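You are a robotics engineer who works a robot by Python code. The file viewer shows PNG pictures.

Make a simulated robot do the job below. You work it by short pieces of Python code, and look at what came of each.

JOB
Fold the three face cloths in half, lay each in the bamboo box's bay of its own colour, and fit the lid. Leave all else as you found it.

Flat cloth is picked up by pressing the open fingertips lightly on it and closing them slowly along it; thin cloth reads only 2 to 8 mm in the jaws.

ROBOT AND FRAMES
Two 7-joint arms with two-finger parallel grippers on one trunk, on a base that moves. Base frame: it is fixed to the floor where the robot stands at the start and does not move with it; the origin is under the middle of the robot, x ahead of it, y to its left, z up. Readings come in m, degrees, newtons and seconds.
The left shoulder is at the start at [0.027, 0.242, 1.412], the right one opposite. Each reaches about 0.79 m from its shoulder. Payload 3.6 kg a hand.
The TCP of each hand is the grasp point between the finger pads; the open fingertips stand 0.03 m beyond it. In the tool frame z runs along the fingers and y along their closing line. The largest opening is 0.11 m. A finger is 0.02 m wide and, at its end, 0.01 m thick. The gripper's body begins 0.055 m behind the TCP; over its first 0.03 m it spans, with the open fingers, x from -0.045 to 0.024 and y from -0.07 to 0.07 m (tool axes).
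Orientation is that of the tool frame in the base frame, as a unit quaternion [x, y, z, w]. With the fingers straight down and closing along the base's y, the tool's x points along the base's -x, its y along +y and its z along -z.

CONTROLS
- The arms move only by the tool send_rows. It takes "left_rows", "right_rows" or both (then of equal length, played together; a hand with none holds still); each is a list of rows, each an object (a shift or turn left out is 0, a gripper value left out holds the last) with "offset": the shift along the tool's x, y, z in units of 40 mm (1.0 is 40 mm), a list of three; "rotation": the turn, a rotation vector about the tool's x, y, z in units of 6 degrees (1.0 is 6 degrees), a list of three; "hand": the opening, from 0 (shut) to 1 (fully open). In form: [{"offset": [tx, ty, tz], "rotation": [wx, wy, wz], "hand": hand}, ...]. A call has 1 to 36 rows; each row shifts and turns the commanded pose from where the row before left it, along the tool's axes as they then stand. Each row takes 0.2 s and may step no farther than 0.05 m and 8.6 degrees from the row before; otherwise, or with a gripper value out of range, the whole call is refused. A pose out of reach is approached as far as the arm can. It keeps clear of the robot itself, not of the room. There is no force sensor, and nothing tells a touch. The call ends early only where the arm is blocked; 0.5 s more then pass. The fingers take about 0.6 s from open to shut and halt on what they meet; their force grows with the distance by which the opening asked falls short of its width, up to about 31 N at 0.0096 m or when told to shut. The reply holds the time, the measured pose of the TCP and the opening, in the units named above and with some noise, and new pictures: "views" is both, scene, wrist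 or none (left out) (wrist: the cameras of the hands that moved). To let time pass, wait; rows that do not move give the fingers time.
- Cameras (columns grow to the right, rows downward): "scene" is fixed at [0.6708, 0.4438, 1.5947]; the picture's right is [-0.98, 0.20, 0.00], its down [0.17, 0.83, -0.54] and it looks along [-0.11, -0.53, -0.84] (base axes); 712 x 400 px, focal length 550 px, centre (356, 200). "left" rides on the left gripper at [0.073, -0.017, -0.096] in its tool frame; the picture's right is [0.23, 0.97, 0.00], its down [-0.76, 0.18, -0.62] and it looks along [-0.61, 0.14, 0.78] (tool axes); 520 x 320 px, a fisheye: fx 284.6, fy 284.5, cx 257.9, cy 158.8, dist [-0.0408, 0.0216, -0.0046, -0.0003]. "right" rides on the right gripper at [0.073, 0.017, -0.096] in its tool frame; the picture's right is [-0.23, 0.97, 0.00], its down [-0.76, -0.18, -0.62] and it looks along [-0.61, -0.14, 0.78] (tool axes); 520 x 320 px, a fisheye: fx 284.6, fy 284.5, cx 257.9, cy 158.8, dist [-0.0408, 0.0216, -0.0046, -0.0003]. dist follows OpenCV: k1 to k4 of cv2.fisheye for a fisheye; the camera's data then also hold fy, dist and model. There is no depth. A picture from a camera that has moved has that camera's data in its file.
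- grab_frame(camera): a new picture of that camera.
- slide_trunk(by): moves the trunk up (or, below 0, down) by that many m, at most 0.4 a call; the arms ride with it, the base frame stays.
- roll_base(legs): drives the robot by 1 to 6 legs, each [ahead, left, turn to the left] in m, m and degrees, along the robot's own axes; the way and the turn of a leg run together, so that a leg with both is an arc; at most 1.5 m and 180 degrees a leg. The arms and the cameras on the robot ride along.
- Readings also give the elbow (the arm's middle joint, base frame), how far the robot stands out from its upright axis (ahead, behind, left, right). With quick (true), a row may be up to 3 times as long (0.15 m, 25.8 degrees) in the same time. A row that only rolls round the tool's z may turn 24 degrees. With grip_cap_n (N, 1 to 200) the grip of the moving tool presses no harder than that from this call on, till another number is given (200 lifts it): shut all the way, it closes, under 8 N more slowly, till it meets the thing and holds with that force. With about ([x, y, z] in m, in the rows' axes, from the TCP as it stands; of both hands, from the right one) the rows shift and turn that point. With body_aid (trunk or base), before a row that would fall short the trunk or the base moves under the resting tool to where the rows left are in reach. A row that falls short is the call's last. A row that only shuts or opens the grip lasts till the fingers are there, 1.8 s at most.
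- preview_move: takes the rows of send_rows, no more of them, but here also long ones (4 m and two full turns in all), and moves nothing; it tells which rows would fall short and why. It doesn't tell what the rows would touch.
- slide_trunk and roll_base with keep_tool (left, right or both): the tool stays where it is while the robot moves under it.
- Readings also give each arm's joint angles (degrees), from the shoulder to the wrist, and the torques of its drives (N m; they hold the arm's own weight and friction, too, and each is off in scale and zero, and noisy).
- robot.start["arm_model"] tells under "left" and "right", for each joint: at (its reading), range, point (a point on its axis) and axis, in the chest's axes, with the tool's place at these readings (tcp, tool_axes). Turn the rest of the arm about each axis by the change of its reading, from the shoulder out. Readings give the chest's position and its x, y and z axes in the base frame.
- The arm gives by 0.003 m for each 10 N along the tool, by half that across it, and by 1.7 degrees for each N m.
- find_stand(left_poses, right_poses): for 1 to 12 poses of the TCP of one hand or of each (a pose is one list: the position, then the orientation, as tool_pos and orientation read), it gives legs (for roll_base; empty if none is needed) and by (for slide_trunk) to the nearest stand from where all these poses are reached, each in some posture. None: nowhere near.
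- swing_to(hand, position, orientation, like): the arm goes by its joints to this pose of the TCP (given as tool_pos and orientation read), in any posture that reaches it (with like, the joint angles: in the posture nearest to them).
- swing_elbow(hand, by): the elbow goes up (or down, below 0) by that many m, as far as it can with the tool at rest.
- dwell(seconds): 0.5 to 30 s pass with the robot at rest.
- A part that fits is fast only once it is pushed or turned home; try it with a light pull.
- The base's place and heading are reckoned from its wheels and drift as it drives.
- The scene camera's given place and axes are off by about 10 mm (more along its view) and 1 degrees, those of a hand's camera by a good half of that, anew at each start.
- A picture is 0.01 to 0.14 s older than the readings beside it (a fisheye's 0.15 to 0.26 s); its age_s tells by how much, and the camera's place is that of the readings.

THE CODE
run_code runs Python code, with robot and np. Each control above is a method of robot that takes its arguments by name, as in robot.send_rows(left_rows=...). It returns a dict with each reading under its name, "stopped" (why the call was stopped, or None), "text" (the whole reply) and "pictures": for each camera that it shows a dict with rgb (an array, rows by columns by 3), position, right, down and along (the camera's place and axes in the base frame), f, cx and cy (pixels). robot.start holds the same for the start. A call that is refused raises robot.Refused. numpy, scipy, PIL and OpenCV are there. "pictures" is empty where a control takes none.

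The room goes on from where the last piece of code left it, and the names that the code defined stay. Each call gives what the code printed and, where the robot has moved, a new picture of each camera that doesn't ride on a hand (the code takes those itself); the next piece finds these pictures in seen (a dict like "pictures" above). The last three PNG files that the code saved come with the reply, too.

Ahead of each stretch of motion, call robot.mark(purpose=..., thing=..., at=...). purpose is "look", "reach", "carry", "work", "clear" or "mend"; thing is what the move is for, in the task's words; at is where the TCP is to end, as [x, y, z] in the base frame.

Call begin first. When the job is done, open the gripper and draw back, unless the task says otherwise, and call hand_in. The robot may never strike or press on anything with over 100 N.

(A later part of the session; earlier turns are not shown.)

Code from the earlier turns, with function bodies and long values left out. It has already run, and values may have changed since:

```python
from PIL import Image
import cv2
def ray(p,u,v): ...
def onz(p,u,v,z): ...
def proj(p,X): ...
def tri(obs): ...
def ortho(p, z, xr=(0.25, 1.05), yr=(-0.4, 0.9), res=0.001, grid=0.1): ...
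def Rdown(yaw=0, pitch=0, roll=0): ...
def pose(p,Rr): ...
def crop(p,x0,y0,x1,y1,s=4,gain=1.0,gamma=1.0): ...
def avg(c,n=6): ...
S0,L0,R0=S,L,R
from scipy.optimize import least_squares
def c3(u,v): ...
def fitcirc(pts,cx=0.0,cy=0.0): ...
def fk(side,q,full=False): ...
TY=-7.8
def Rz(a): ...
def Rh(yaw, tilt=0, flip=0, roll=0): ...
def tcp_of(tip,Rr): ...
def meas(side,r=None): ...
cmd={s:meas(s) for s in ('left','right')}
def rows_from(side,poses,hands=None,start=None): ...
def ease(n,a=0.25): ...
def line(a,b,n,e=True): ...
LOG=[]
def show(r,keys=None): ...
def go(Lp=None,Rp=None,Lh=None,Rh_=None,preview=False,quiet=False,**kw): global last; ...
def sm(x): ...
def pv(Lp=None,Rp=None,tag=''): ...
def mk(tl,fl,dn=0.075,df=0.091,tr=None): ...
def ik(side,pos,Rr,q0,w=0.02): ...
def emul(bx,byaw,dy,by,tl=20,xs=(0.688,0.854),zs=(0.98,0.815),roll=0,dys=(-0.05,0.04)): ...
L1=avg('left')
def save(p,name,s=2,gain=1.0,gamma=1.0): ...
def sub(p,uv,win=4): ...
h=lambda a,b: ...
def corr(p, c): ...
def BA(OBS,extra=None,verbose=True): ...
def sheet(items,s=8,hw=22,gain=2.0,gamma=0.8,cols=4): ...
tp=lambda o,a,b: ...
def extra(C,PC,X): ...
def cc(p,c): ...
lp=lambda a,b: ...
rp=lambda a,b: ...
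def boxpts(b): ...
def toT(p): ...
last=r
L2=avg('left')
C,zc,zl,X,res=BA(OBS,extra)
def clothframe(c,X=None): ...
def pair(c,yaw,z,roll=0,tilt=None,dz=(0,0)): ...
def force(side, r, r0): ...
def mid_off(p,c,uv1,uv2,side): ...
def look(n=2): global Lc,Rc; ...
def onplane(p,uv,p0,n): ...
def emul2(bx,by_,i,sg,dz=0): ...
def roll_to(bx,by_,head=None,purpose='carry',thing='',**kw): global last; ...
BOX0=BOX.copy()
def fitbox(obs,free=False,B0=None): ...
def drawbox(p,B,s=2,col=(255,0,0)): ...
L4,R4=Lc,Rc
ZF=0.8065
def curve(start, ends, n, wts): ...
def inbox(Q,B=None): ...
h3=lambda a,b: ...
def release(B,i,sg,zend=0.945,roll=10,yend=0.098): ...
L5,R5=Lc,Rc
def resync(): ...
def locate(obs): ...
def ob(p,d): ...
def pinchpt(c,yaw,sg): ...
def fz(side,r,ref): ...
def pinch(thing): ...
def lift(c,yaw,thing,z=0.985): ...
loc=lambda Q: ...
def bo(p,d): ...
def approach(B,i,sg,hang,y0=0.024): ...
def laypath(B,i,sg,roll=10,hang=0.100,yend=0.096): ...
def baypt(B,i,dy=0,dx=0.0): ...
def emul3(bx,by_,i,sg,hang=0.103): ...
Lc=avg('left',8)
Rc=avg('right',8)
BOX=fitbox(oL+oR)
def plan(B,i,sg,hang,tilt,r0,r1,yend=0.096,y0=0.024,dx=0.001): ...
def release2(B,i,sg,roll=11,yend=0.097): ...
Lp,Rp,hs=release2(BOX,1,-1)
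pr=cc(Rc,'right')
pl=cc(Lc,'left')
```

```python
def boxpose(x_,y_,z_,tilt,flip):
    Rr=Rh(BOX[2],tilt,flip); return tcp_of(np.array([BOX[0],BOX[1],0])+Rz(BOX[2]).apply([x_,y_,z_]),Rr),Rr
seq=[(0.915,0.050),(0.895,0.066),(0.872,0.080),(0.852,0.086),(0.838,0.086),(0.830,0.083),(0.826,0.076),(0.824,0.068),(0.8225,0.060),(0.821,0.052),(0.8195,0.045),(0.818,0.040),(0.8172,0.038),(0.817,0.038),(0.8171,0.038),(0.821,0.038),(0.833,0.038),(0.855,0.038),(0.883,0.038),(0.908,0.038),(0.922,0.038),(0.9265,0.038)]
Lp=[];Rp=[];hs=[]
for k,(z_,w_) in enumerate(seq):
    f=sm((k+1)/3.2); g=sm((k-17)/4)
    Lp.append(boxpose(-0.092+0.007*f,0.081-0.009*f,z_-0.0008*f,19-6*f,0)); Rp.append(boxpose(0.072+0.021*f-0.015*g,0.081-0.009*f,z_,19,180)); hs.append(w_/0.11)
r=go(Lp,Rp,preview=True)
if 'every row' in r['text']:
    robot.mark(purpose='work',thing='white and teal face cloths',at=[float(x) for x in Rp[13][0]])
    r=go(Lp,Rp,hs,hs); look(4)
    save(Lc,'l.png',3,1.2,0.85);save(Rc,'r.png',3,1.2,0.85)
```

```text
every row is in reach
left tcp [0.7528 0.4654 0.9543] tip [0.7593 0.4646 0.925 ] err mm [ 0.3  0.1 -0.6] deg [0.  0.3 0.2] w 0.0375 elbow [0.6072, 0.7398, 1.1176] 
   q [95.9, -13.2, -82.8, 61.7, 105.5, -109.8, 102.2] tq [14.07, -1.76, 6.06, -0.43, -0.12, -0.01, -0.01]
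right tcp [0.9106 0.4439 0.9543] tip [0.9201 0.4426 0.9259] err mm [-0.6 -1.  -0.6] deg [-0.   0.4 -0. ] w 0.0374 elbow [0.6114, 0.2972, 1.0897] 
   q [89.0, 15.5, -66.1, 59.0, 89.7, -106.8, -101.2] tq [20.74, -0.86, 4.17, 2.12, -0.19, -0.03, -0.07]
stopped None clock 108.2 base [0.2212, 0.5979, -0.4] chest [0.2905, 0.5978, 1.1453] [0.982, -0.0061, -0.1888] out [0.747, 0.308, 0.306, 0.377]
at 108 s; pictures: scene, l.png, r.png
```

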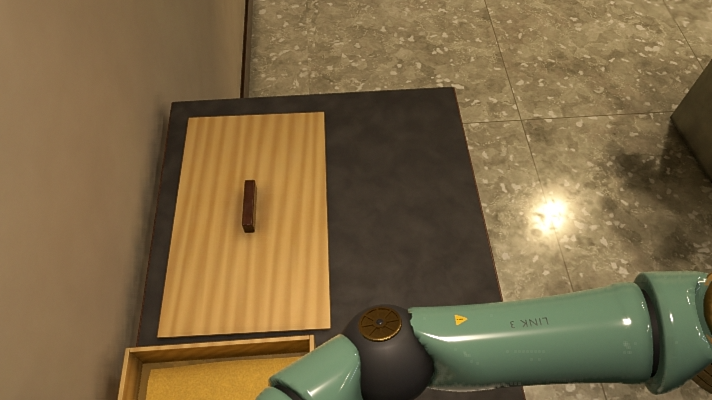

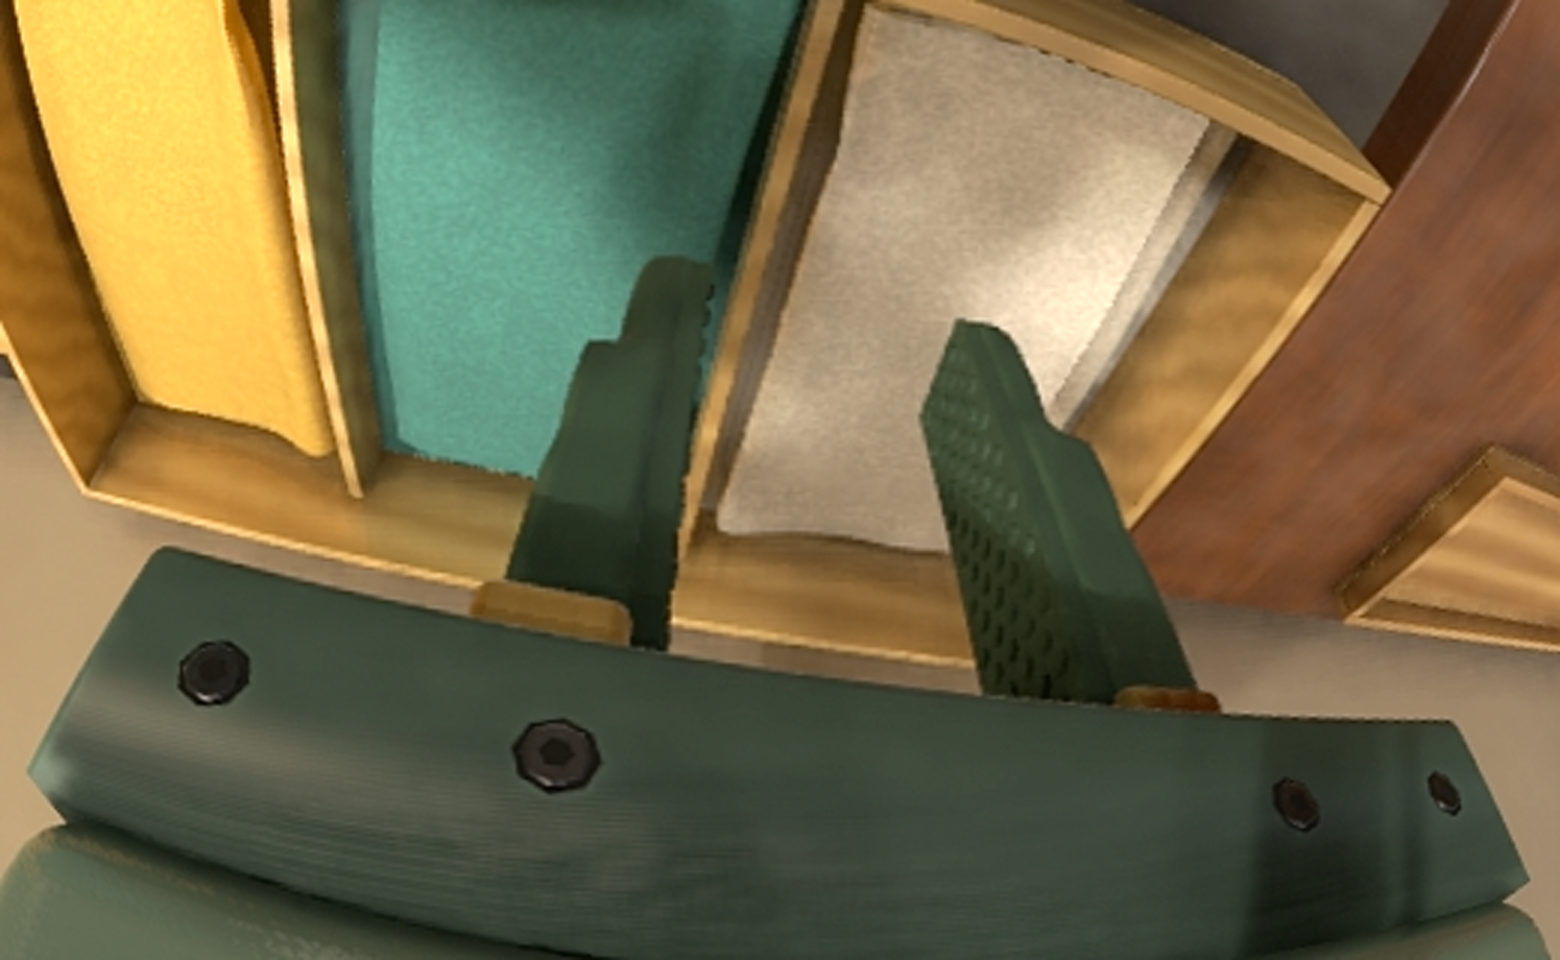

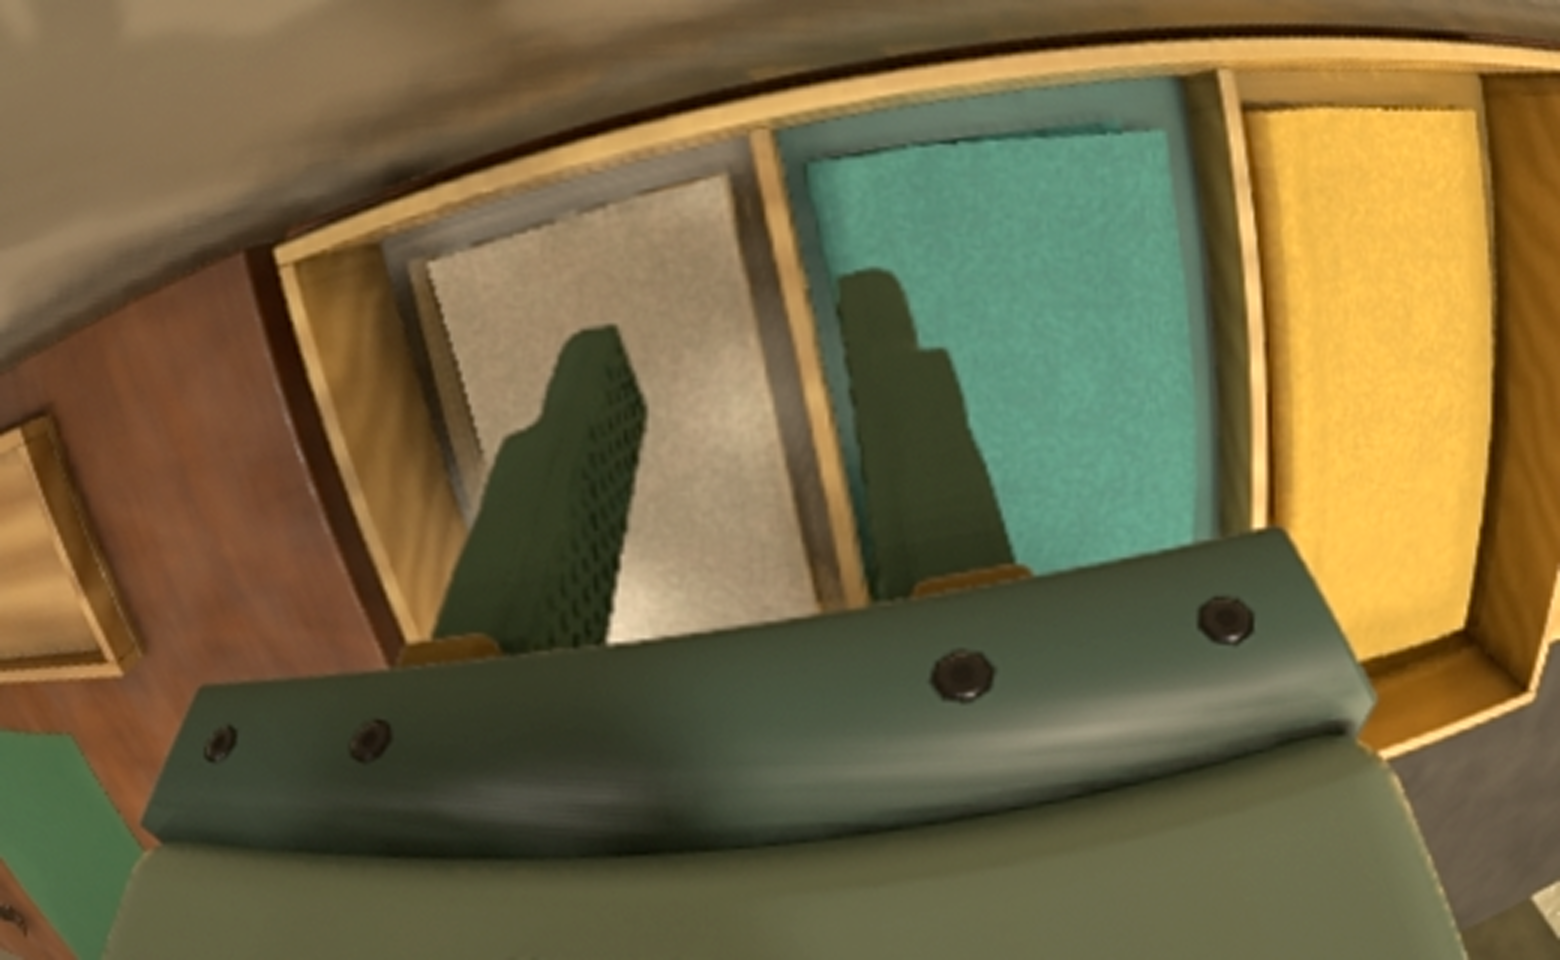

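```python
L8,R8=Lc,Rc; BOXw=BOX.copy()
def mount(p,side,r):
    pt,R_=meas(side,r); return {k:(R_.inv().apply(p[k]-pt) if k=='position' else R_.inv().apply(p[k])) for k in('position','right','down','along')}
MR=mount(cc(Rc,'right'),'right',last)
def camat(r,B):
    pt,R_=meas('right',r); q=dict(Rc); Ri=Rz(-B[2])
    for k in MR: q[k]=Ri.apply(R_.apply(MR[k])+(pt-[B[0],B[1],0] if k=='position' else 0))
    return q
for r in LOG: print(r['clock'],r['right_tool_pos'])
rA=[r for r in LOG if abs(r['clock']-60.6)<0.1][0]; rB=[r for r in LOG if abs(r['clock']-89.7)<0.1][0]; r0_=[r for r in LOG if abs(r['clock']-44.6)<0.1][0]
cA,cB=camat(rA,[0.8334,0.3812,-7.33]),camat(rB,BOXw)
print('yellow near ear',tri([(cA,*h3(1032,335)),(cB,*h3(1284,226))]))
pr=cc(Rc,'right'); pl=cc(Lc,'left')
print('white far',tri([(pl,*h3(722,532)),(pr,*h3(722,177))])[0][2])
for nm,uv,z_ in [('white bottom',(408,262),0.8105),('white top',(430,263),0.8145),('teal top',(1166,130),0.8125),('teal bottom',(1125,124),0.8105)]: print(nm,inbox(onz(pr,*h3(*uv),z_)))
# lid handle from the first views
Image.fromarray(np.hstack([crop(S0,235,170,267,240,12,1.3,0.8),cv2.resize(crop(L1,250,88,310,128,12,1.3,0.8),None,fx=1,fy=1)[:480].repeat(1,0)[np.r_[0:480,0:360]]])).save('a.png')
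Image.fromarray(np.vstack([crop(L4,5,62,85,108,12,1.3,0.8),crop(R4,440,35,520,81,12,1.3,0.8)])).save('b.png')
```

```text
7.7 [0.5696, -0.1255, 1.169]
11.5 [0.5681, -0.1261, 0.8995]
13.2 [0.5725, -0.1134, 0.8387]
14.0 [0.5729, -0.1142, 0.834]
23.5 [0.5729, -0.1143, 0.8341]
27.0 [0.571, -0.1146, 1.0039]
31.1 [0.7855, 0.2342, 1.0054]
35.1 [0.8854, 0.1844, 0.9419]
39.1 [0.8962, 0.2733, 0.8506]
42.6 [0.8631, 0.2435, 0.9773]
44.6 [0.7235, 0.1719, 0.9766]
47.8 [0.6079, 0.1689, 0.8341]
53.1 [0.608, 0.1689, 0.8339]
56.0 [0.6077, 0.1687, 1.016]
60.6 [0.7718, 0.3812, 1.0131]
67.9 [0.9156, 0.4053, 0.8502]
70.4 [0.8804, 0.376, 0.9778]
72.0 [0.7585, 0.4648, 0.9789]
75.4 [0.6497, 0.4817, 0.8343]
80.7 [0.6496, 0.4816, 0.8342]
83.5 [0.6493, 0.482, 1.0173]
89.7 [0.7546, 0.4998, 1.0167]
95.7 [0.9234, 0.4742, 0.8499]
103.1 [0.9058, 0.4548, 0.9553]
108.2 [0.9106, 0.4439, 0.9543]
yellow near ear (array([-0.1102, -0.0864,  0.8316]), [0.0003, 0.0003])
white far 0.8257563862635429
white bottom [0.1102 0.1955 0.8105]
white top [0.1074 0.1851 0.8145]
teal top [ 0.1025 -0.0562  0.8125]
teal bottom [ 0.1057 -0.043   0.8105]
at 108 s; pictures: a.png, b.png
```

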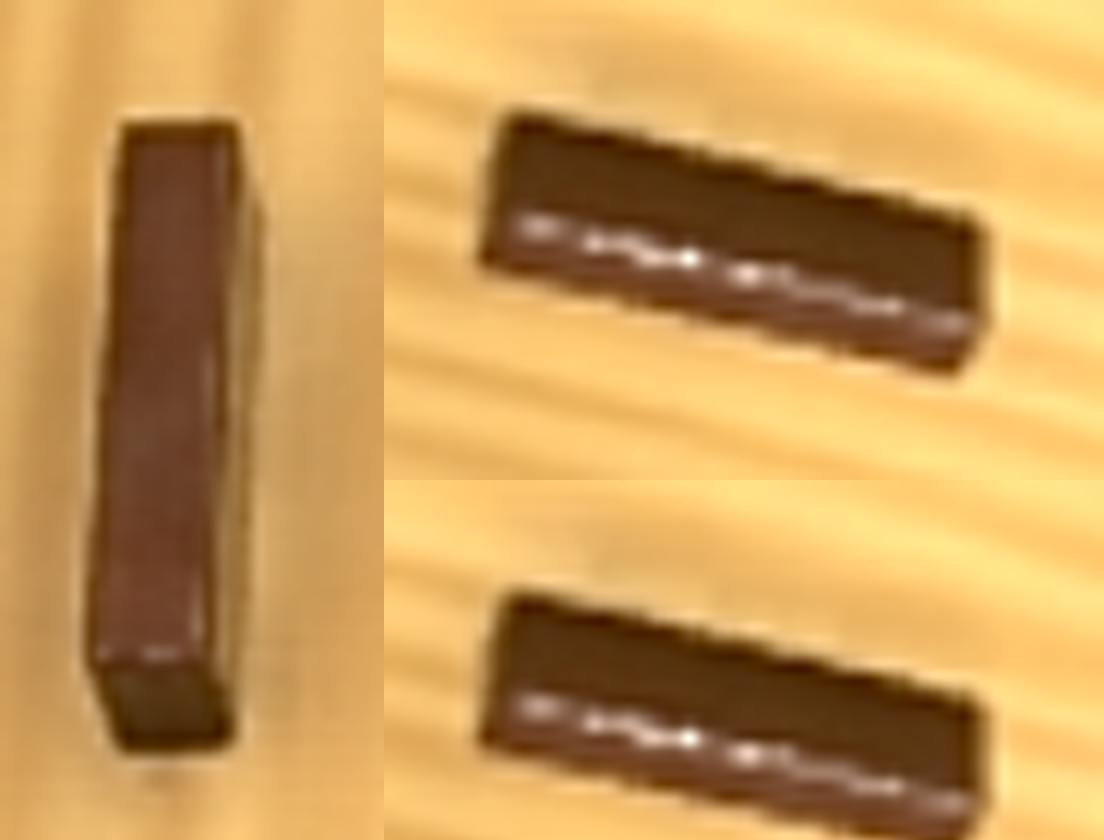

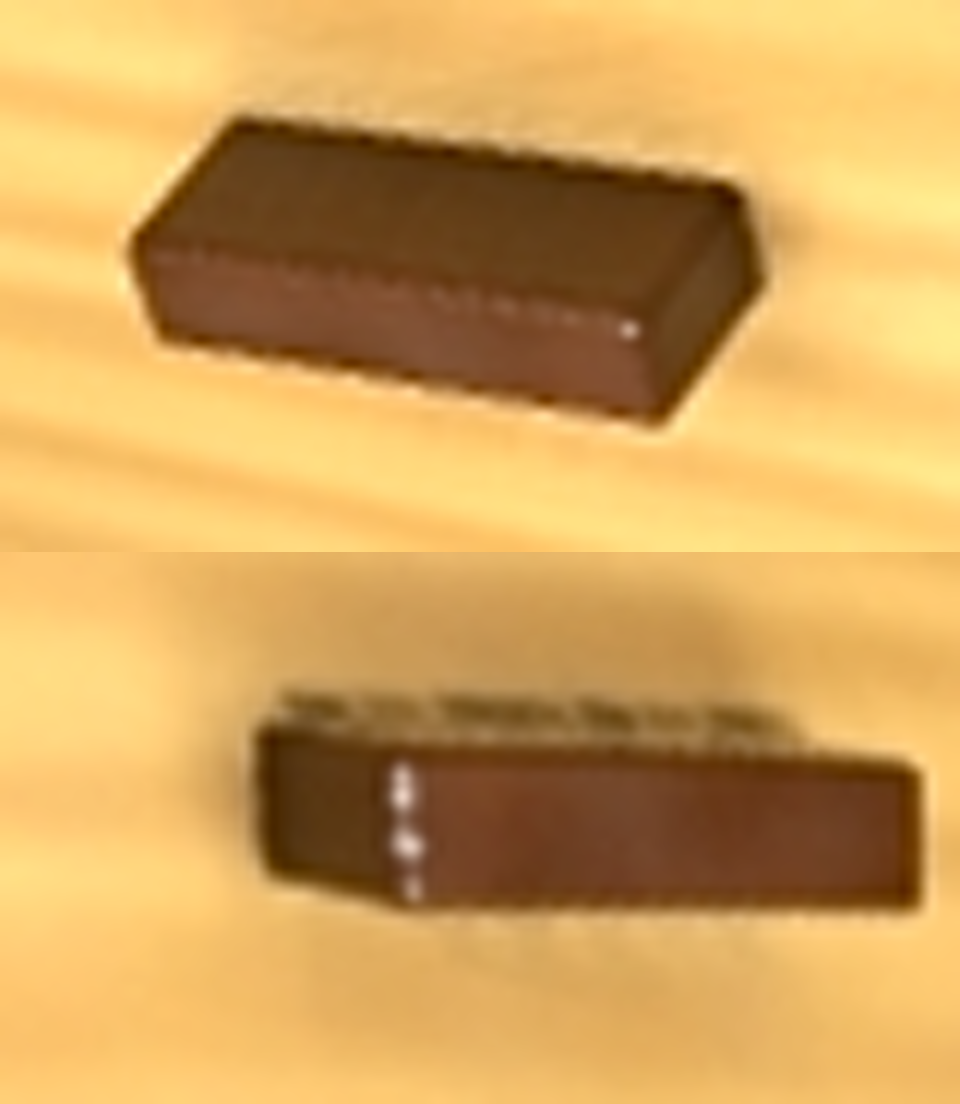

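```python
t12=lambda o,a,b:(o[0]+a/12-0.5,o[1]+b/12-0.5)
def shifted(p,d): q=dict(p); q['position']=p['position']-np.array(d); return q
pS=cc(S0,'scene'); dr=[0.002,-0.001,0]; pL4=shifted(cc(L4,'left'),dr); pR4=shifted(cc(R4,'right'),dr)
HO=[(pS,(1,-1,1),t12((235,170),120,121)),(pS,(-1,-1,1),t12((235,170),238,119)),(pS,(1,1,1),t12((235,170),85,660)),(pS,(-1,1,1),t12((235,170),215,655)),(pS,(1,1,0),t12((235,170),118,757)),(pS,(-1,1,0),t12((235,170),238,750)),
(pL4,(-1,-1,0),t12((5,62),238,116)),(pL4,(-1,1,0),t12((5,62),742,184)),(pL4,(1,1,0),t12((5,62),768,283)),(pL4,(-1,-1,1),t12((5,62),128,248)),(pL4,(-1,1,1),t12((5,62),640,322)),(pL4,(1,-1,1),t12((5,62),160,340)),(pL4,(1,1,1),t12((5,62),662,430)),
(pR4,(1,-1,1),t12((440,35),921,213)),(pR4,(-1,-1,1),t12((440,35),921,358)),(pR4,(-1,1,1),t12((440,35),405,360)),(pR4,(-1,1,0),t12((440,35),266,325)),(pR4,(1,1,0),t12((440,35),254,176))]
def hpt(b,s): return Rz(b[2]).apply([s[0]*b[3]/2,s[1]*b[4]/2,0])+[b[0],b[1],b[5]+s[2]*b[6]]
rh=least_squares(lambda b:np.concatenate([proj(p,hpt(b,s))[0]-uv for p,s,uv in HO]),[0.75,-0.058,-8,0.016,0.08,0.808,0.025],x_scale=[.01,.01,1,.01,.01,.01,.01])
HAN=rh.x; print(HAN,rh.fun.round(1))
LID=(X['lfl']+X['lnl']+X['lfr']+X['lnr'])/4; d=X['lfl']+X['lnl']-X['lfr']-X['lnr']; print(LID,np.degrees(np.arctan2(-d[0],d[1])),toT(LID))
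Image.fromarray(np.vstack([crop(avg('scene',8),140,310,350,345,7,1.6,0.6),crop(L2,120,150,330,215,7,1.6,0.6),crop(L5,0,0,210,160,7,1.3,0.7)])).save('a.png')
```

```text
[ 0.75   -0.0589 -7.941   0.0161  0.0868  0.81    0.025 ] [ 0.1 -1.2 -0.1 -1.5  0.2 -1.5 -0.5 -1.6  0.1 -1.9  0.  -1.8  0.6  0.1  1.   0.1  0.9  0.5  0.6 -0.2  0.7  0.2  1.   0.3  1.3 -0.  -0.5  0.4 -0.4
  0.2 -1.1  0.3 -0.9  0.5 -0.5  0.3]
[ 0.7505 -0.0574  0.8061] -8.167878707461258 [0.7513 0.045 ]
at 108 s; pictures: a.png
```

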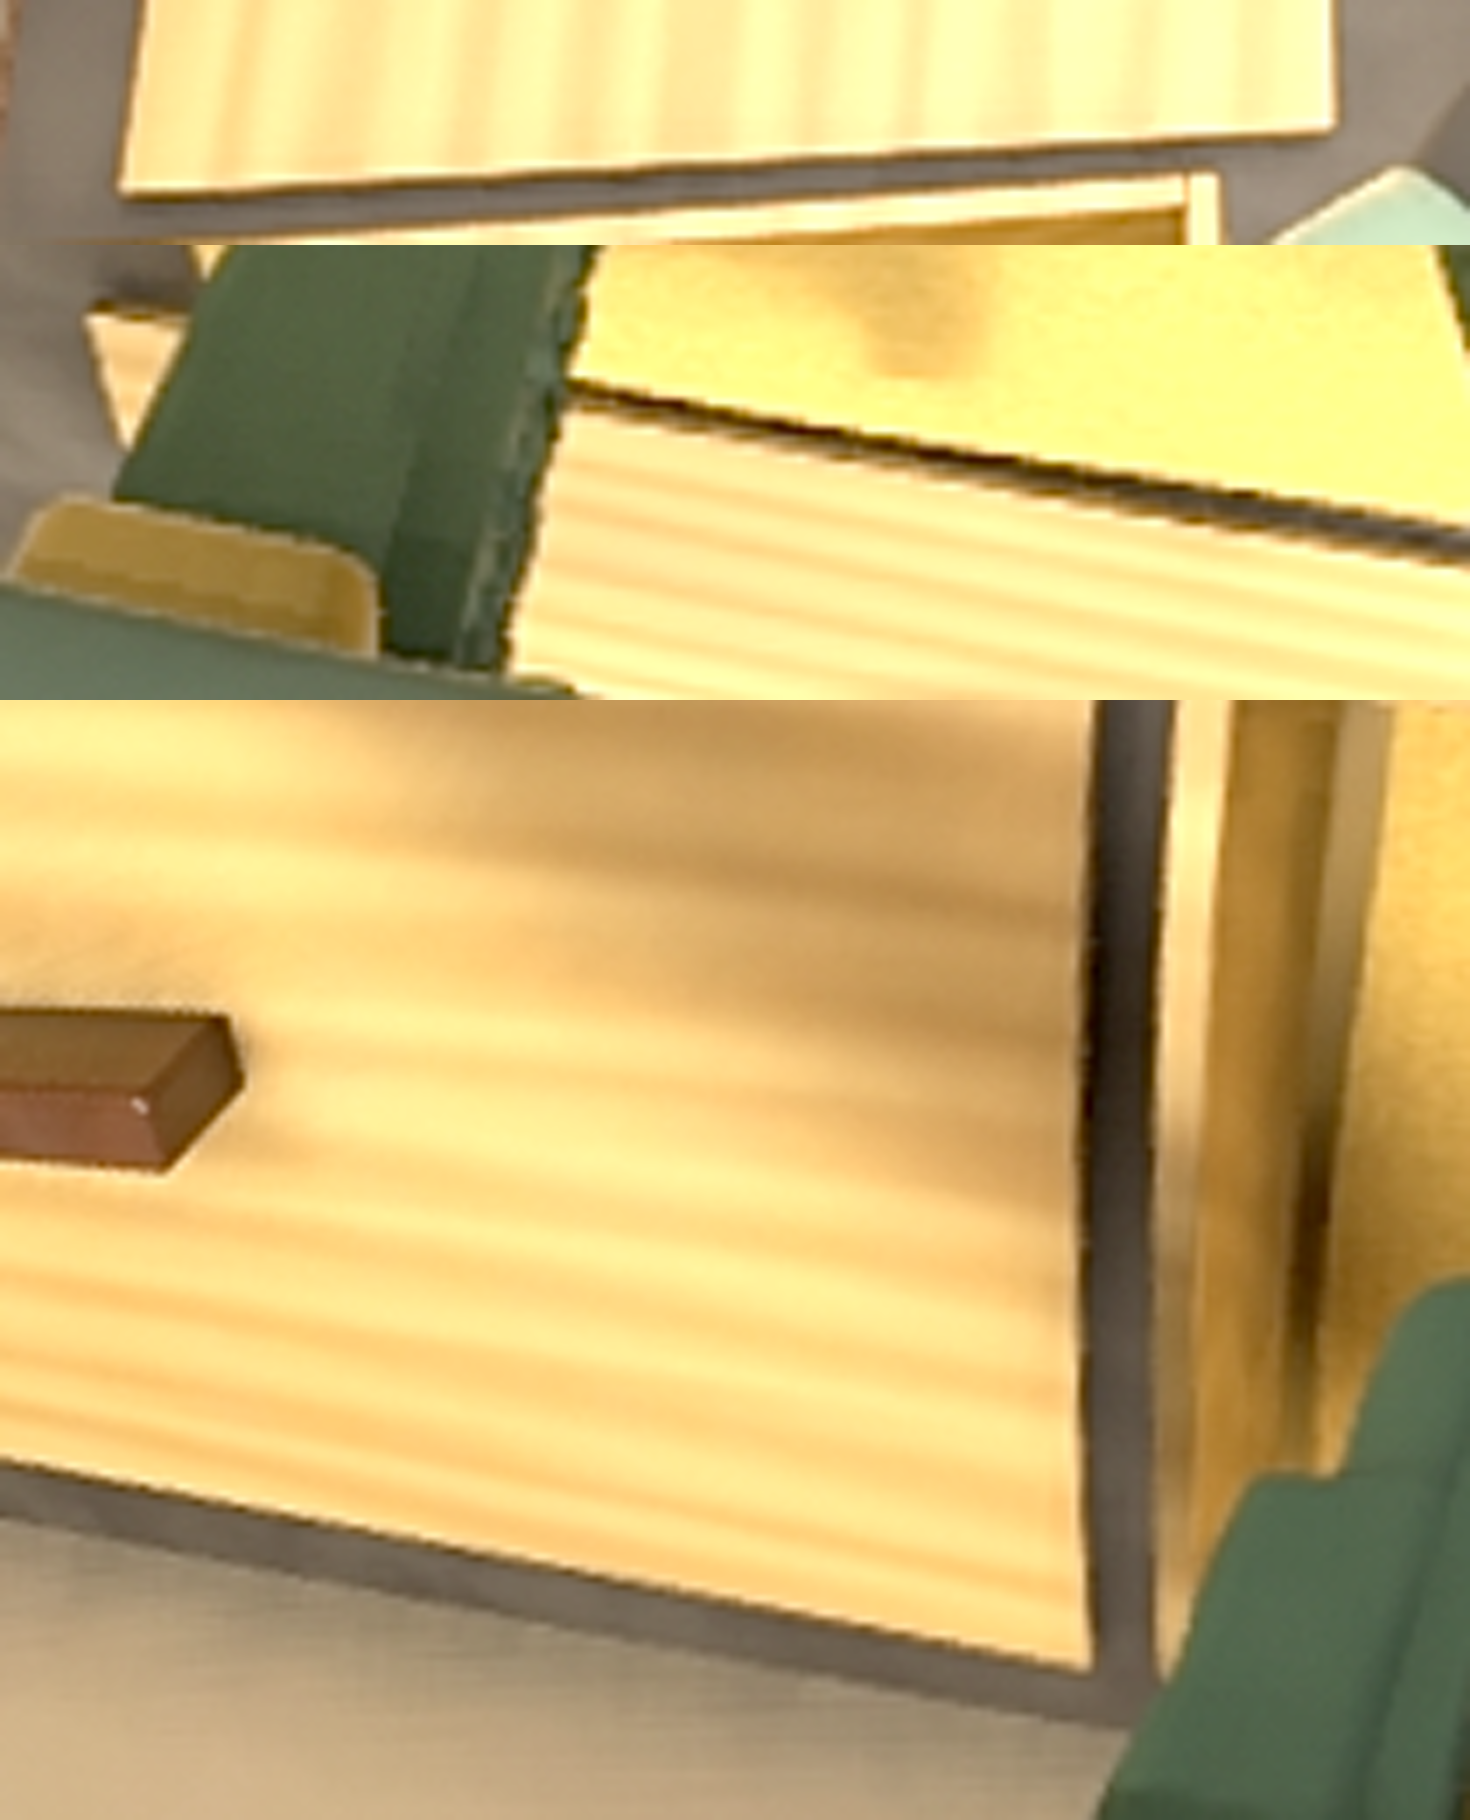

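```python
for yy,xx,zz in [(0.045,0.751,0.812),(0.045,0.751,0.90),(0.494,0.772,0.90),(0.494,0.772,0.865)]:
    sh=np.array([0.15+0.12,0.50-0.229,1.14]); print(np.linalg.norm(np.array([xx,yy,zz+0.22])-sh))
MAIN='right'
r=roll_to(0.150,0.495,purpose='reach',thing='lid')
resync(); look(4)
```

```text
0.5423107964995718
0.5318242190799513
0.5496662623810925
0.5520489108765635
left tcp [0.7481 0.3385 0.9544] tip [0.7546 0.3377 0.9251] err mm [ 0.2 -1.4 -0.5] deg [ 0.   0.3 -0. ] w 0.0375 elbow [0.6008, 0.6108, 1.1205] 
   q [96.0, -13.2, -82.8, 61.7, 105.5, -109.8, 102.3] tq [13.73, -1.39, 6.26, 0.34, -0.19, 0.06, 0.0]
right tcp [0.9048 0.3179 0.9552] tip [0.9143 0.3166 0.9268] err mm [-1.8 -2.2  0.3] deg [-0.2  0.3 -0.1] w 0.0374 elbow [0.6083, 0.1684, 1.0891] 
   q [88.9, 15.6, -66.1, 59.1, 89.8, -106.8, -101.2] tq [20.71, -0.04, 4.03, 2.18, -0.37, -0.12, 0.08]
stopped None clock 109.6 base [0.2161, 0.4706, -0.2] chest [0.2855, 0.4732, 1.1445] [0.982, -0.0063, -0.1888] out [0.747, 0.311, 0.307, 0.377]
base in table frame [0.1502 0.4956]
resync [-0.7743 -1.7795 -0.0295] yaw err -0.07071315056723321
at 110 s; pictures: scene, l.png, r.png
```

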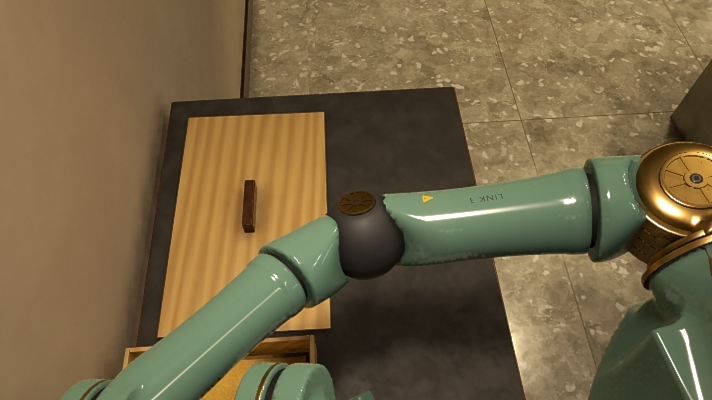

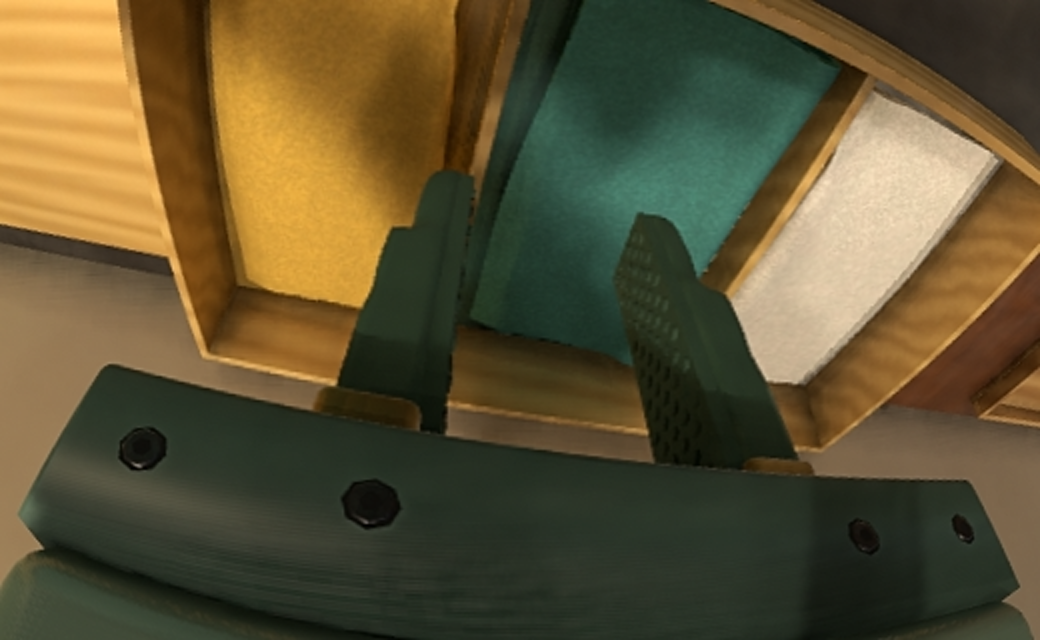

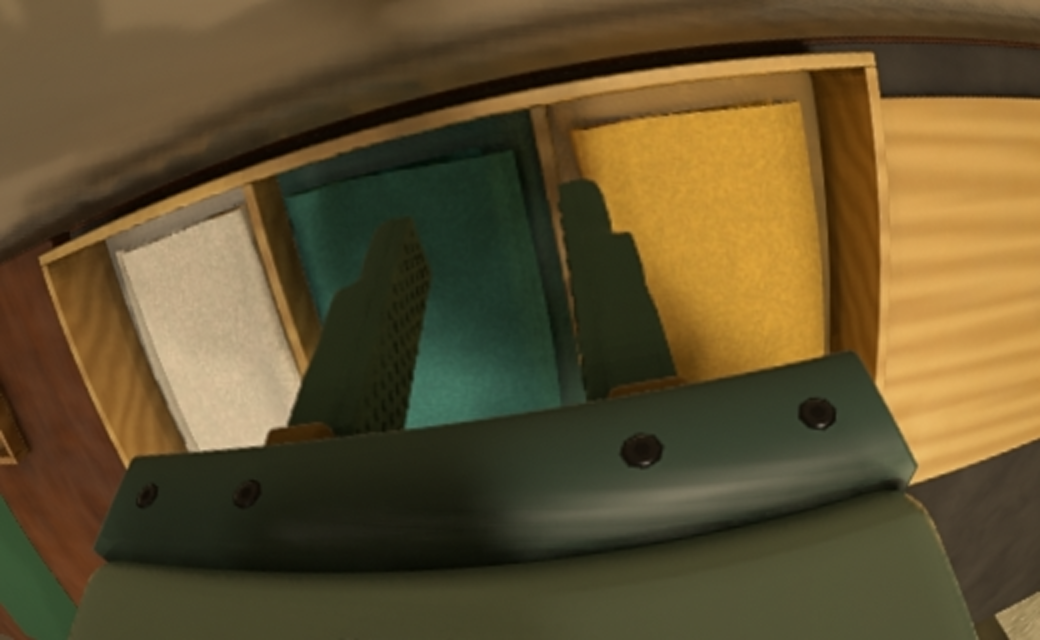

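```python
L9,R9=Lc,Rc; r9=last
pl,pr=cc(Lc,'left'),cc(Rc,'right')
oL=bo(pl,dict(rim_fr=(202,358),rim_fl=(823,452),fl_fr=(238,284),fl_fl=(805,383)))
oR=bo(pr,dict(rim_fr=(874,52),rim_fl=(39,257),d1_f=(538,107),d2_f=(248,184),fl_fr=(811,72),fl_fl=(106,240)))
fitbox(oL); fitbox(oR); BOX=fitbox(oL+oR)
ML=mount(pl,'left',last)
def fromT(x_,y_,z_): return Rz(TY).apply([x_,y_,z_])
def camfor(M,pose_,p):
    q=dict(p)
    for k in M: q[k]=pose_[1].apply(M[k])+(pose_[0] if k=='position' else 0)
    return q
Rpark=Rh(-30,18); park=(tcp_of(fromT(0.52,0.66,0.96),Rpark),Rpark)
bp=boxpts(BOX); q=camfor(ML,park,pl); print({k:(proj(q,bp[k])[0]*2).round(0) for k in('rim_nr','rim_nl','rim_fl','rim_fr')})
drift=np.array([BOX[0]-BOX0[0],BOX[1]-BOX0[1]]); print('drift',drift)
hc=LID[:2]+[0.001,-0.003]; hyaw=-8.2
Rg=Rh(hyaw,0,90); pre=(tcp_of([*hc,0.875],Rg),Rg)
n=18
Rp=curve(cmd['right'],pre,n,((0,1),(0.6,1))); Lp=curve(cmd['left'],park,n,((0,0.9),(0,0.4)))
print(max(np.linalg.norm(r['rotation'])*6 for r in rows_from('right',Rp)),max(np.linalg.norm(r['offset'])*40 for r in rows_from('right',Rp)))
print([(toT(p_).round(3),(p_[2]-0.03).round(3)) for p_,R_ in Rp])
down=(tcp_of([*hc,0.812],Rg),Rg); up=(tcp_of([*hc,0.90],Rg),Rg); Rb=Rh(BOX[2],0,90); over=(tcp_of([*BOX[:2],0.90],Rb),Rb); on=(tcp_of([*BOX[:2],0.865],Rb),Rb)
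ext=line(pre,down,2)+line(down,up,2)+line(up,over,11,False)+line(over,on,2)
pv(Lp+[park]*len(ext),Rp+ext,'all')
```

```text
[ 0.8329  0.3826 -6.9171  0.2537  0.4239  0.0607  0.0325  0.0057  0.0689] [-0.1 -0.3 -0.2 -0.2 -0.1  0.3  0.6  0.5]
[ 0.8335  0.3824 -7.388   0.2537  0.4239  0.0607  0.0325  0.0057  0.0689] [ 1.   0.1 -0.6  0.3 -0.8 -0.1  0.4  0.   0.3 -0.3 -0.4 -0. ]
[ 0.8334  0.3827 -7.278   0.2537  0.4239  0.0607  0.0325  0.0057  0.0689] [-0.8 -0.8 -1.2  0.3 -0.6 -0.2 -0.4  1.   0.5 -0.2 -0.7  0.8 -1.3  0.   0.   0.4 -0.2 -0.5 -0.5  0.5]
{'rim_nr': array([ 90., 298.]), 'rim_nl': array([664., 251.]), 'rim_fl': array([650., 439.]), 'rim_fr': array([246., 432.])}
drift [ 0.0012 -0.0024]
7.68550914395077 33.93805379501333
[(array([0.853, 0.435]), np.float64(0.925)), (array([0.851, 0.425]), np.float64(0.925)), (array([0.847, 0.409]), np.float64(0.925)), (array([0.841, 0.388]), np.float64(0.925)), (array([0.835, 0.364]), np.float64(0.925)), (array([0.828, 0.336]), np.float64(0.925)), (array([0.82 , 0.305]), np.float64(0.925)), (array([0.812, 0.273]), np.float64(0.925)), (array([0.803, 0.24 ]), np.float64(0.925)), (array([0.795, 0.207]), np.float64(0.925)), (array([0.787, 0.175]), np.float64(0.925)), (array([0.779, 0.145]), np.float64(0.921)), (array([0.772, 0.117]), np.float64(0.914)), (array([0.766, 0.092]), np.float64(0.904)), (array([0.76 , 0.071]), np.float64(0.894)), (array([0.756, 0.056]), np.float64(0.884)), (array([0.754, 0.046]), np.float64(0.878)), (array([0.753, 0.042]), np.float64(0.875))]
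all : every row is in reach
at 110 s; pictures: scene
```

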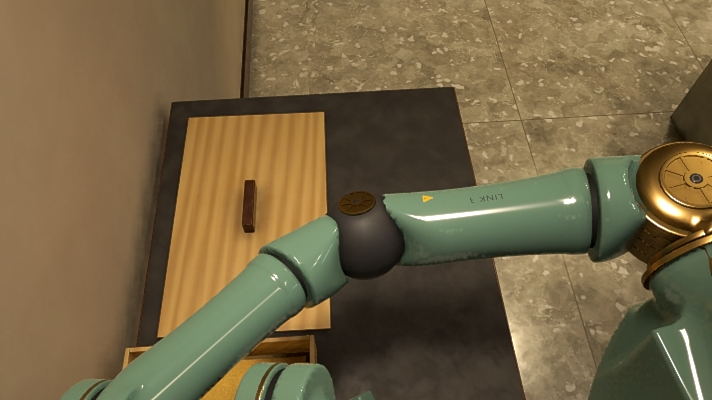

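```python
robot.mark(purpose='reach',thing='lid',at=[float(x) for x in pre[0]])
hl=[0.345+0.655*sm((k+1)/n) for k in range(n)]; hr=[0.345+0.075*sm((k+1)/4) for k in range(n)]
r=go(Lp,Rp,hl,hr); look(6); Sc=avg('scene',4)
save(Lc,'l.png',3,1.2,0.85);save(Rc,'r.png',3,1.2,0.85)
```

```text
left tcp [0.597  0.5868 0.9892] tip [0.6049 0.5823 0.9606] err mm [ 0.3 -1.2  0.7] deg [0.1 0.4 0.3] w 0.1077 elbow [0.5528, 0.9004, 1.1233] 
   q [95.3, 42.7, -77.3, 139.9, 114.4, -111.9, 102.7] tq [9.69, -0.75, 5.72, -1.57, -0.15, -0.05, 0.02]
right tcp [ 0.7501 -0.06    0.9041] tip [ 0.7499 -0.0601  0.8741] err mm [-1.4  0.4 -0.9] deg [-0.1  0.3 -0.2] w 0.0464 elbow [0.463, -0.036, 1.0922] 
   q [79.3, 62.1, -64.2, 65.7, 115.0, -112.6, -43.8] tq [14.77, 5.91, 4.73, 1.64, 0.0, -0.15, 0.04]
stopped None clock 113.7 base [0.2161, 0.4708, -0.2] chest [0.2847, 0.4699, 1.1458] [0.9822, -0.0065, -0.1877] out [0.597, 0.311, 0.5, 0.626]
at 114 s; pictures: scene, l.png, r.png
```

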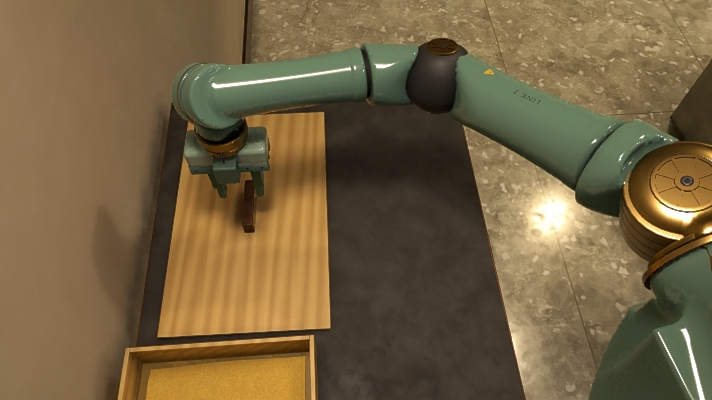

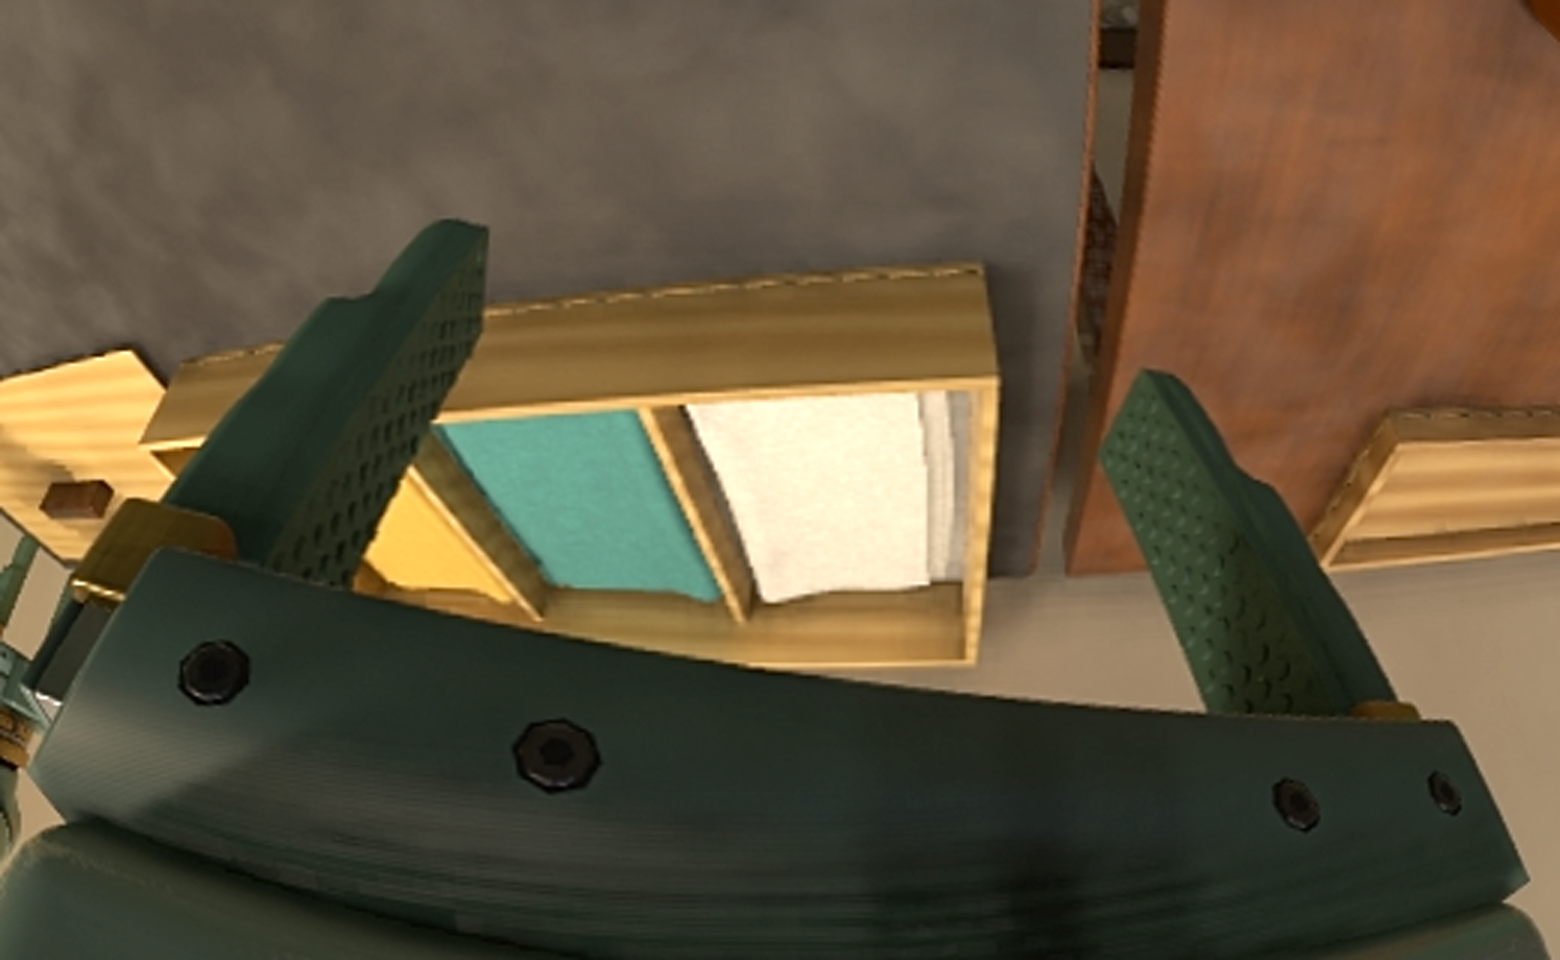

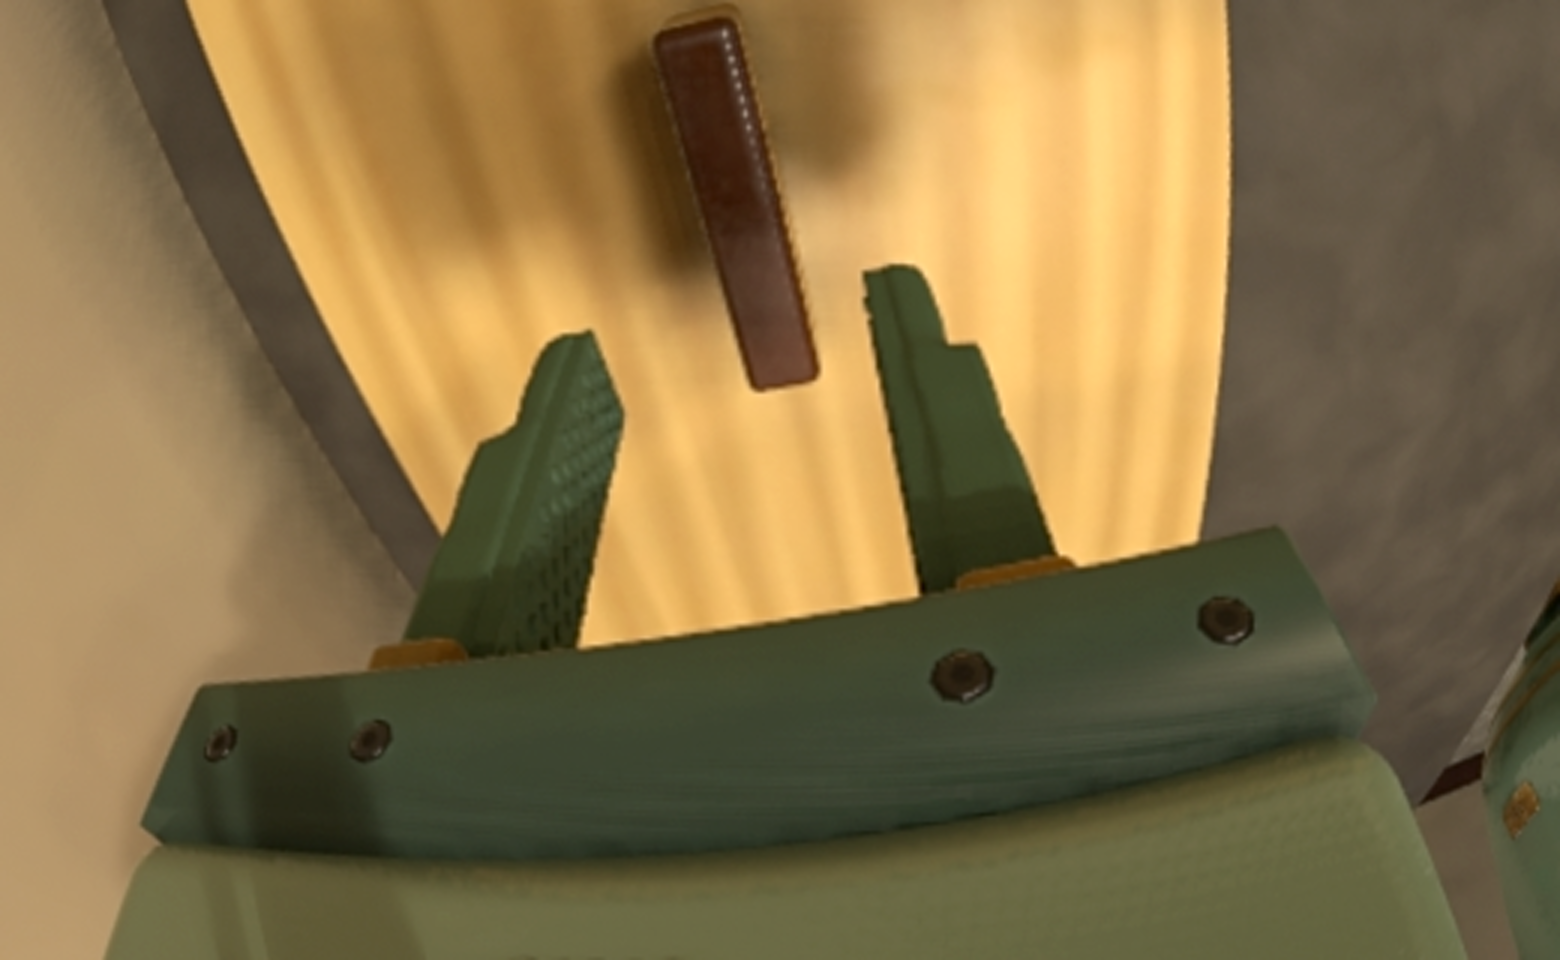

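```python
L10,R10,S10=Lc,Rc,Sc
pl,pr=cc(Lc,'left'),cc(Rc,'right')
locl=lambda Q:Rz(-hyaw).apply(Q-[*hc,0])
for uv in [(654,36),(736,14),(752,392),(821,380)]: print(uv,locl(onz(pr,*h3(*uv),0.833)))
def edge_pts(p,a,b,n=12,half=5):
    # strongest brightness step across the segment a-b (pixel coordinates), for n places
    from scipy.ndimage import map_coordinates,gaussian_filter
    g=gaussian_filter(p['rgb'].astype(float).mean(2),0.6); a=np.array(a);b=np.array(b); d=(b-a)/np.linalg.norm(b-a); nn=np.array([-d[1],d[0]]); out=[]
    for t in np.linspace(0,1,n):
        c=a+(b-a)*t; s=np.arange(-half,half+.01,0.1); v=map_coordinates(g,[c[1]+s*nn[1],c[0]+s*nn[0]],order=3,mode='nearest'); gr=np.abs(np.gradient(v)); out.append(c+nn*s[np.argmax(gr)])
    return np.array(out)
def lidedges(pr,z,segs,frame):
    res=[]
    for a,b in segs:
        Q=np.array([frame(onz(pr,*uv,z)) for uv in edge_pts(pr,h3(*a),h3(*b),12,8)]); k=np.polyfit(Q[:,1],Q[:,0],1); res.append((k[1],-np.degrees(k[0]),np.std(Q[:,0]-np.polyval(k,Q[:,1]))))
    return np.array(res)
for z_ in (0.806,0.808,0.81): print(z_,lidedges(pr,z_,[((196,25),(420,510)),((1228,15),(1208,520))],locl))
print('left cam box'); fitbox([(pl,k,h3(*v)) for k,v in dict(rim_nr=(138,444),bot_nr=(183,361),rim_nl=(1000,376),bot_nl=(983,262),rim_fl=(975,664),d1_f=(543,620),d2_f=(745,622)).items()])
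print('lid nl',onz(pl,*h3(131,350),0.808),X['lnl'])
```

```text
(654, 36) [ 0.0049 -0.0508  0.833 ]
(736, 14) [-0.0118 -0.051   0.833 ]
(752, 392) [0.0063 0.0369 0.833 ]
(821, 380) [-0.0105  0.0373  0.833 ]
0.806 [[ 0.1254 -0.5183  0.0001]
 [-0.1294 -0.3749  0.0002]]
0.808 [[ 0.1239 -0.5183  0.0001]
 [-0.1283 -0.3749  0.0002]]
0.81 [[ 0.1224 -0.5183  0.0001]
 [-0.1272 -0.3749  0.0002]]
left cam box
[ 0.8354  0.3818 -7.2388  0.2537  0.4239  0.0607  0.0325  0.0057  0.0689] [ 0.   0.6  0.2 -0.4 -0.1  0.7  0.  -0.2  0.7 -0.6 -0.2 -0.5 -0.6 -0.5]
lid nl [0.6576 0.1638 0.808 ] [0.655  0.1701 0.8061]
at 114 s; pictures: none, as the robot has not moved
```

```python
hc2=hc+Rz(hyaw).apply([-0.0015,-0.005,0])[:2]; hyaw2=-8.5
Rg=Rh(hyaw2,0,90); down=(tcp_of([*hc2,0.8108],Rg),Rg)
Rp=curve(cmd['right'],down,6,((0,0.5),(0,1)))+[down]
robot.mark(purpose='reach',thing='lid',at=[float(x) for x in down[0]])
r=go(None,Rp,None,[0.42]*6+[0.0]); rg=r
look(4); Sc=avg('scene',4)
```

```text
left tcp [0.597  0.5867 0.9892] tip [0.6049 0.5822 0.9606] err mm [ 0.3 -1.3  0.7] deg [0.1 0.4 0.3] w 0.1077 elbow [0.5528, 0.9004, 1.1233] 
   q [95.3, 42.7, -77.3, 139.8, 114.4, -111.9, 102.7] tq [9.66, -0.63, 5.52, -1.45, -0.15, -0.05, 0.03]
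right tcp [ 0.7473 -0.0666  0.8411] tip [ 0.7472 -0.0667  0.8111] err mm [-2.  -1.5  0.3] deg [-0.2  0.3 -0.3] w 0.0178 elbow [0.4609, -0.0291, 1.0661] 
   q [71.8, 60.1, -63.4, 61.9, 108.6, -101.9, -51.0] tq [12.38, 8.95, 3.94, 1.67, 0.26, -0.25, 0.02]
stopped None clock 116.0 base [0.2161, 0.4708, -0.2] chest [0.2847, 0.4699, 1.1458] [0.9822, -0.0064, -0.1876] out [0.594, 0.311, 0.5, 0.63]
at 116 s; pictures: scene, l.png, r.png
```

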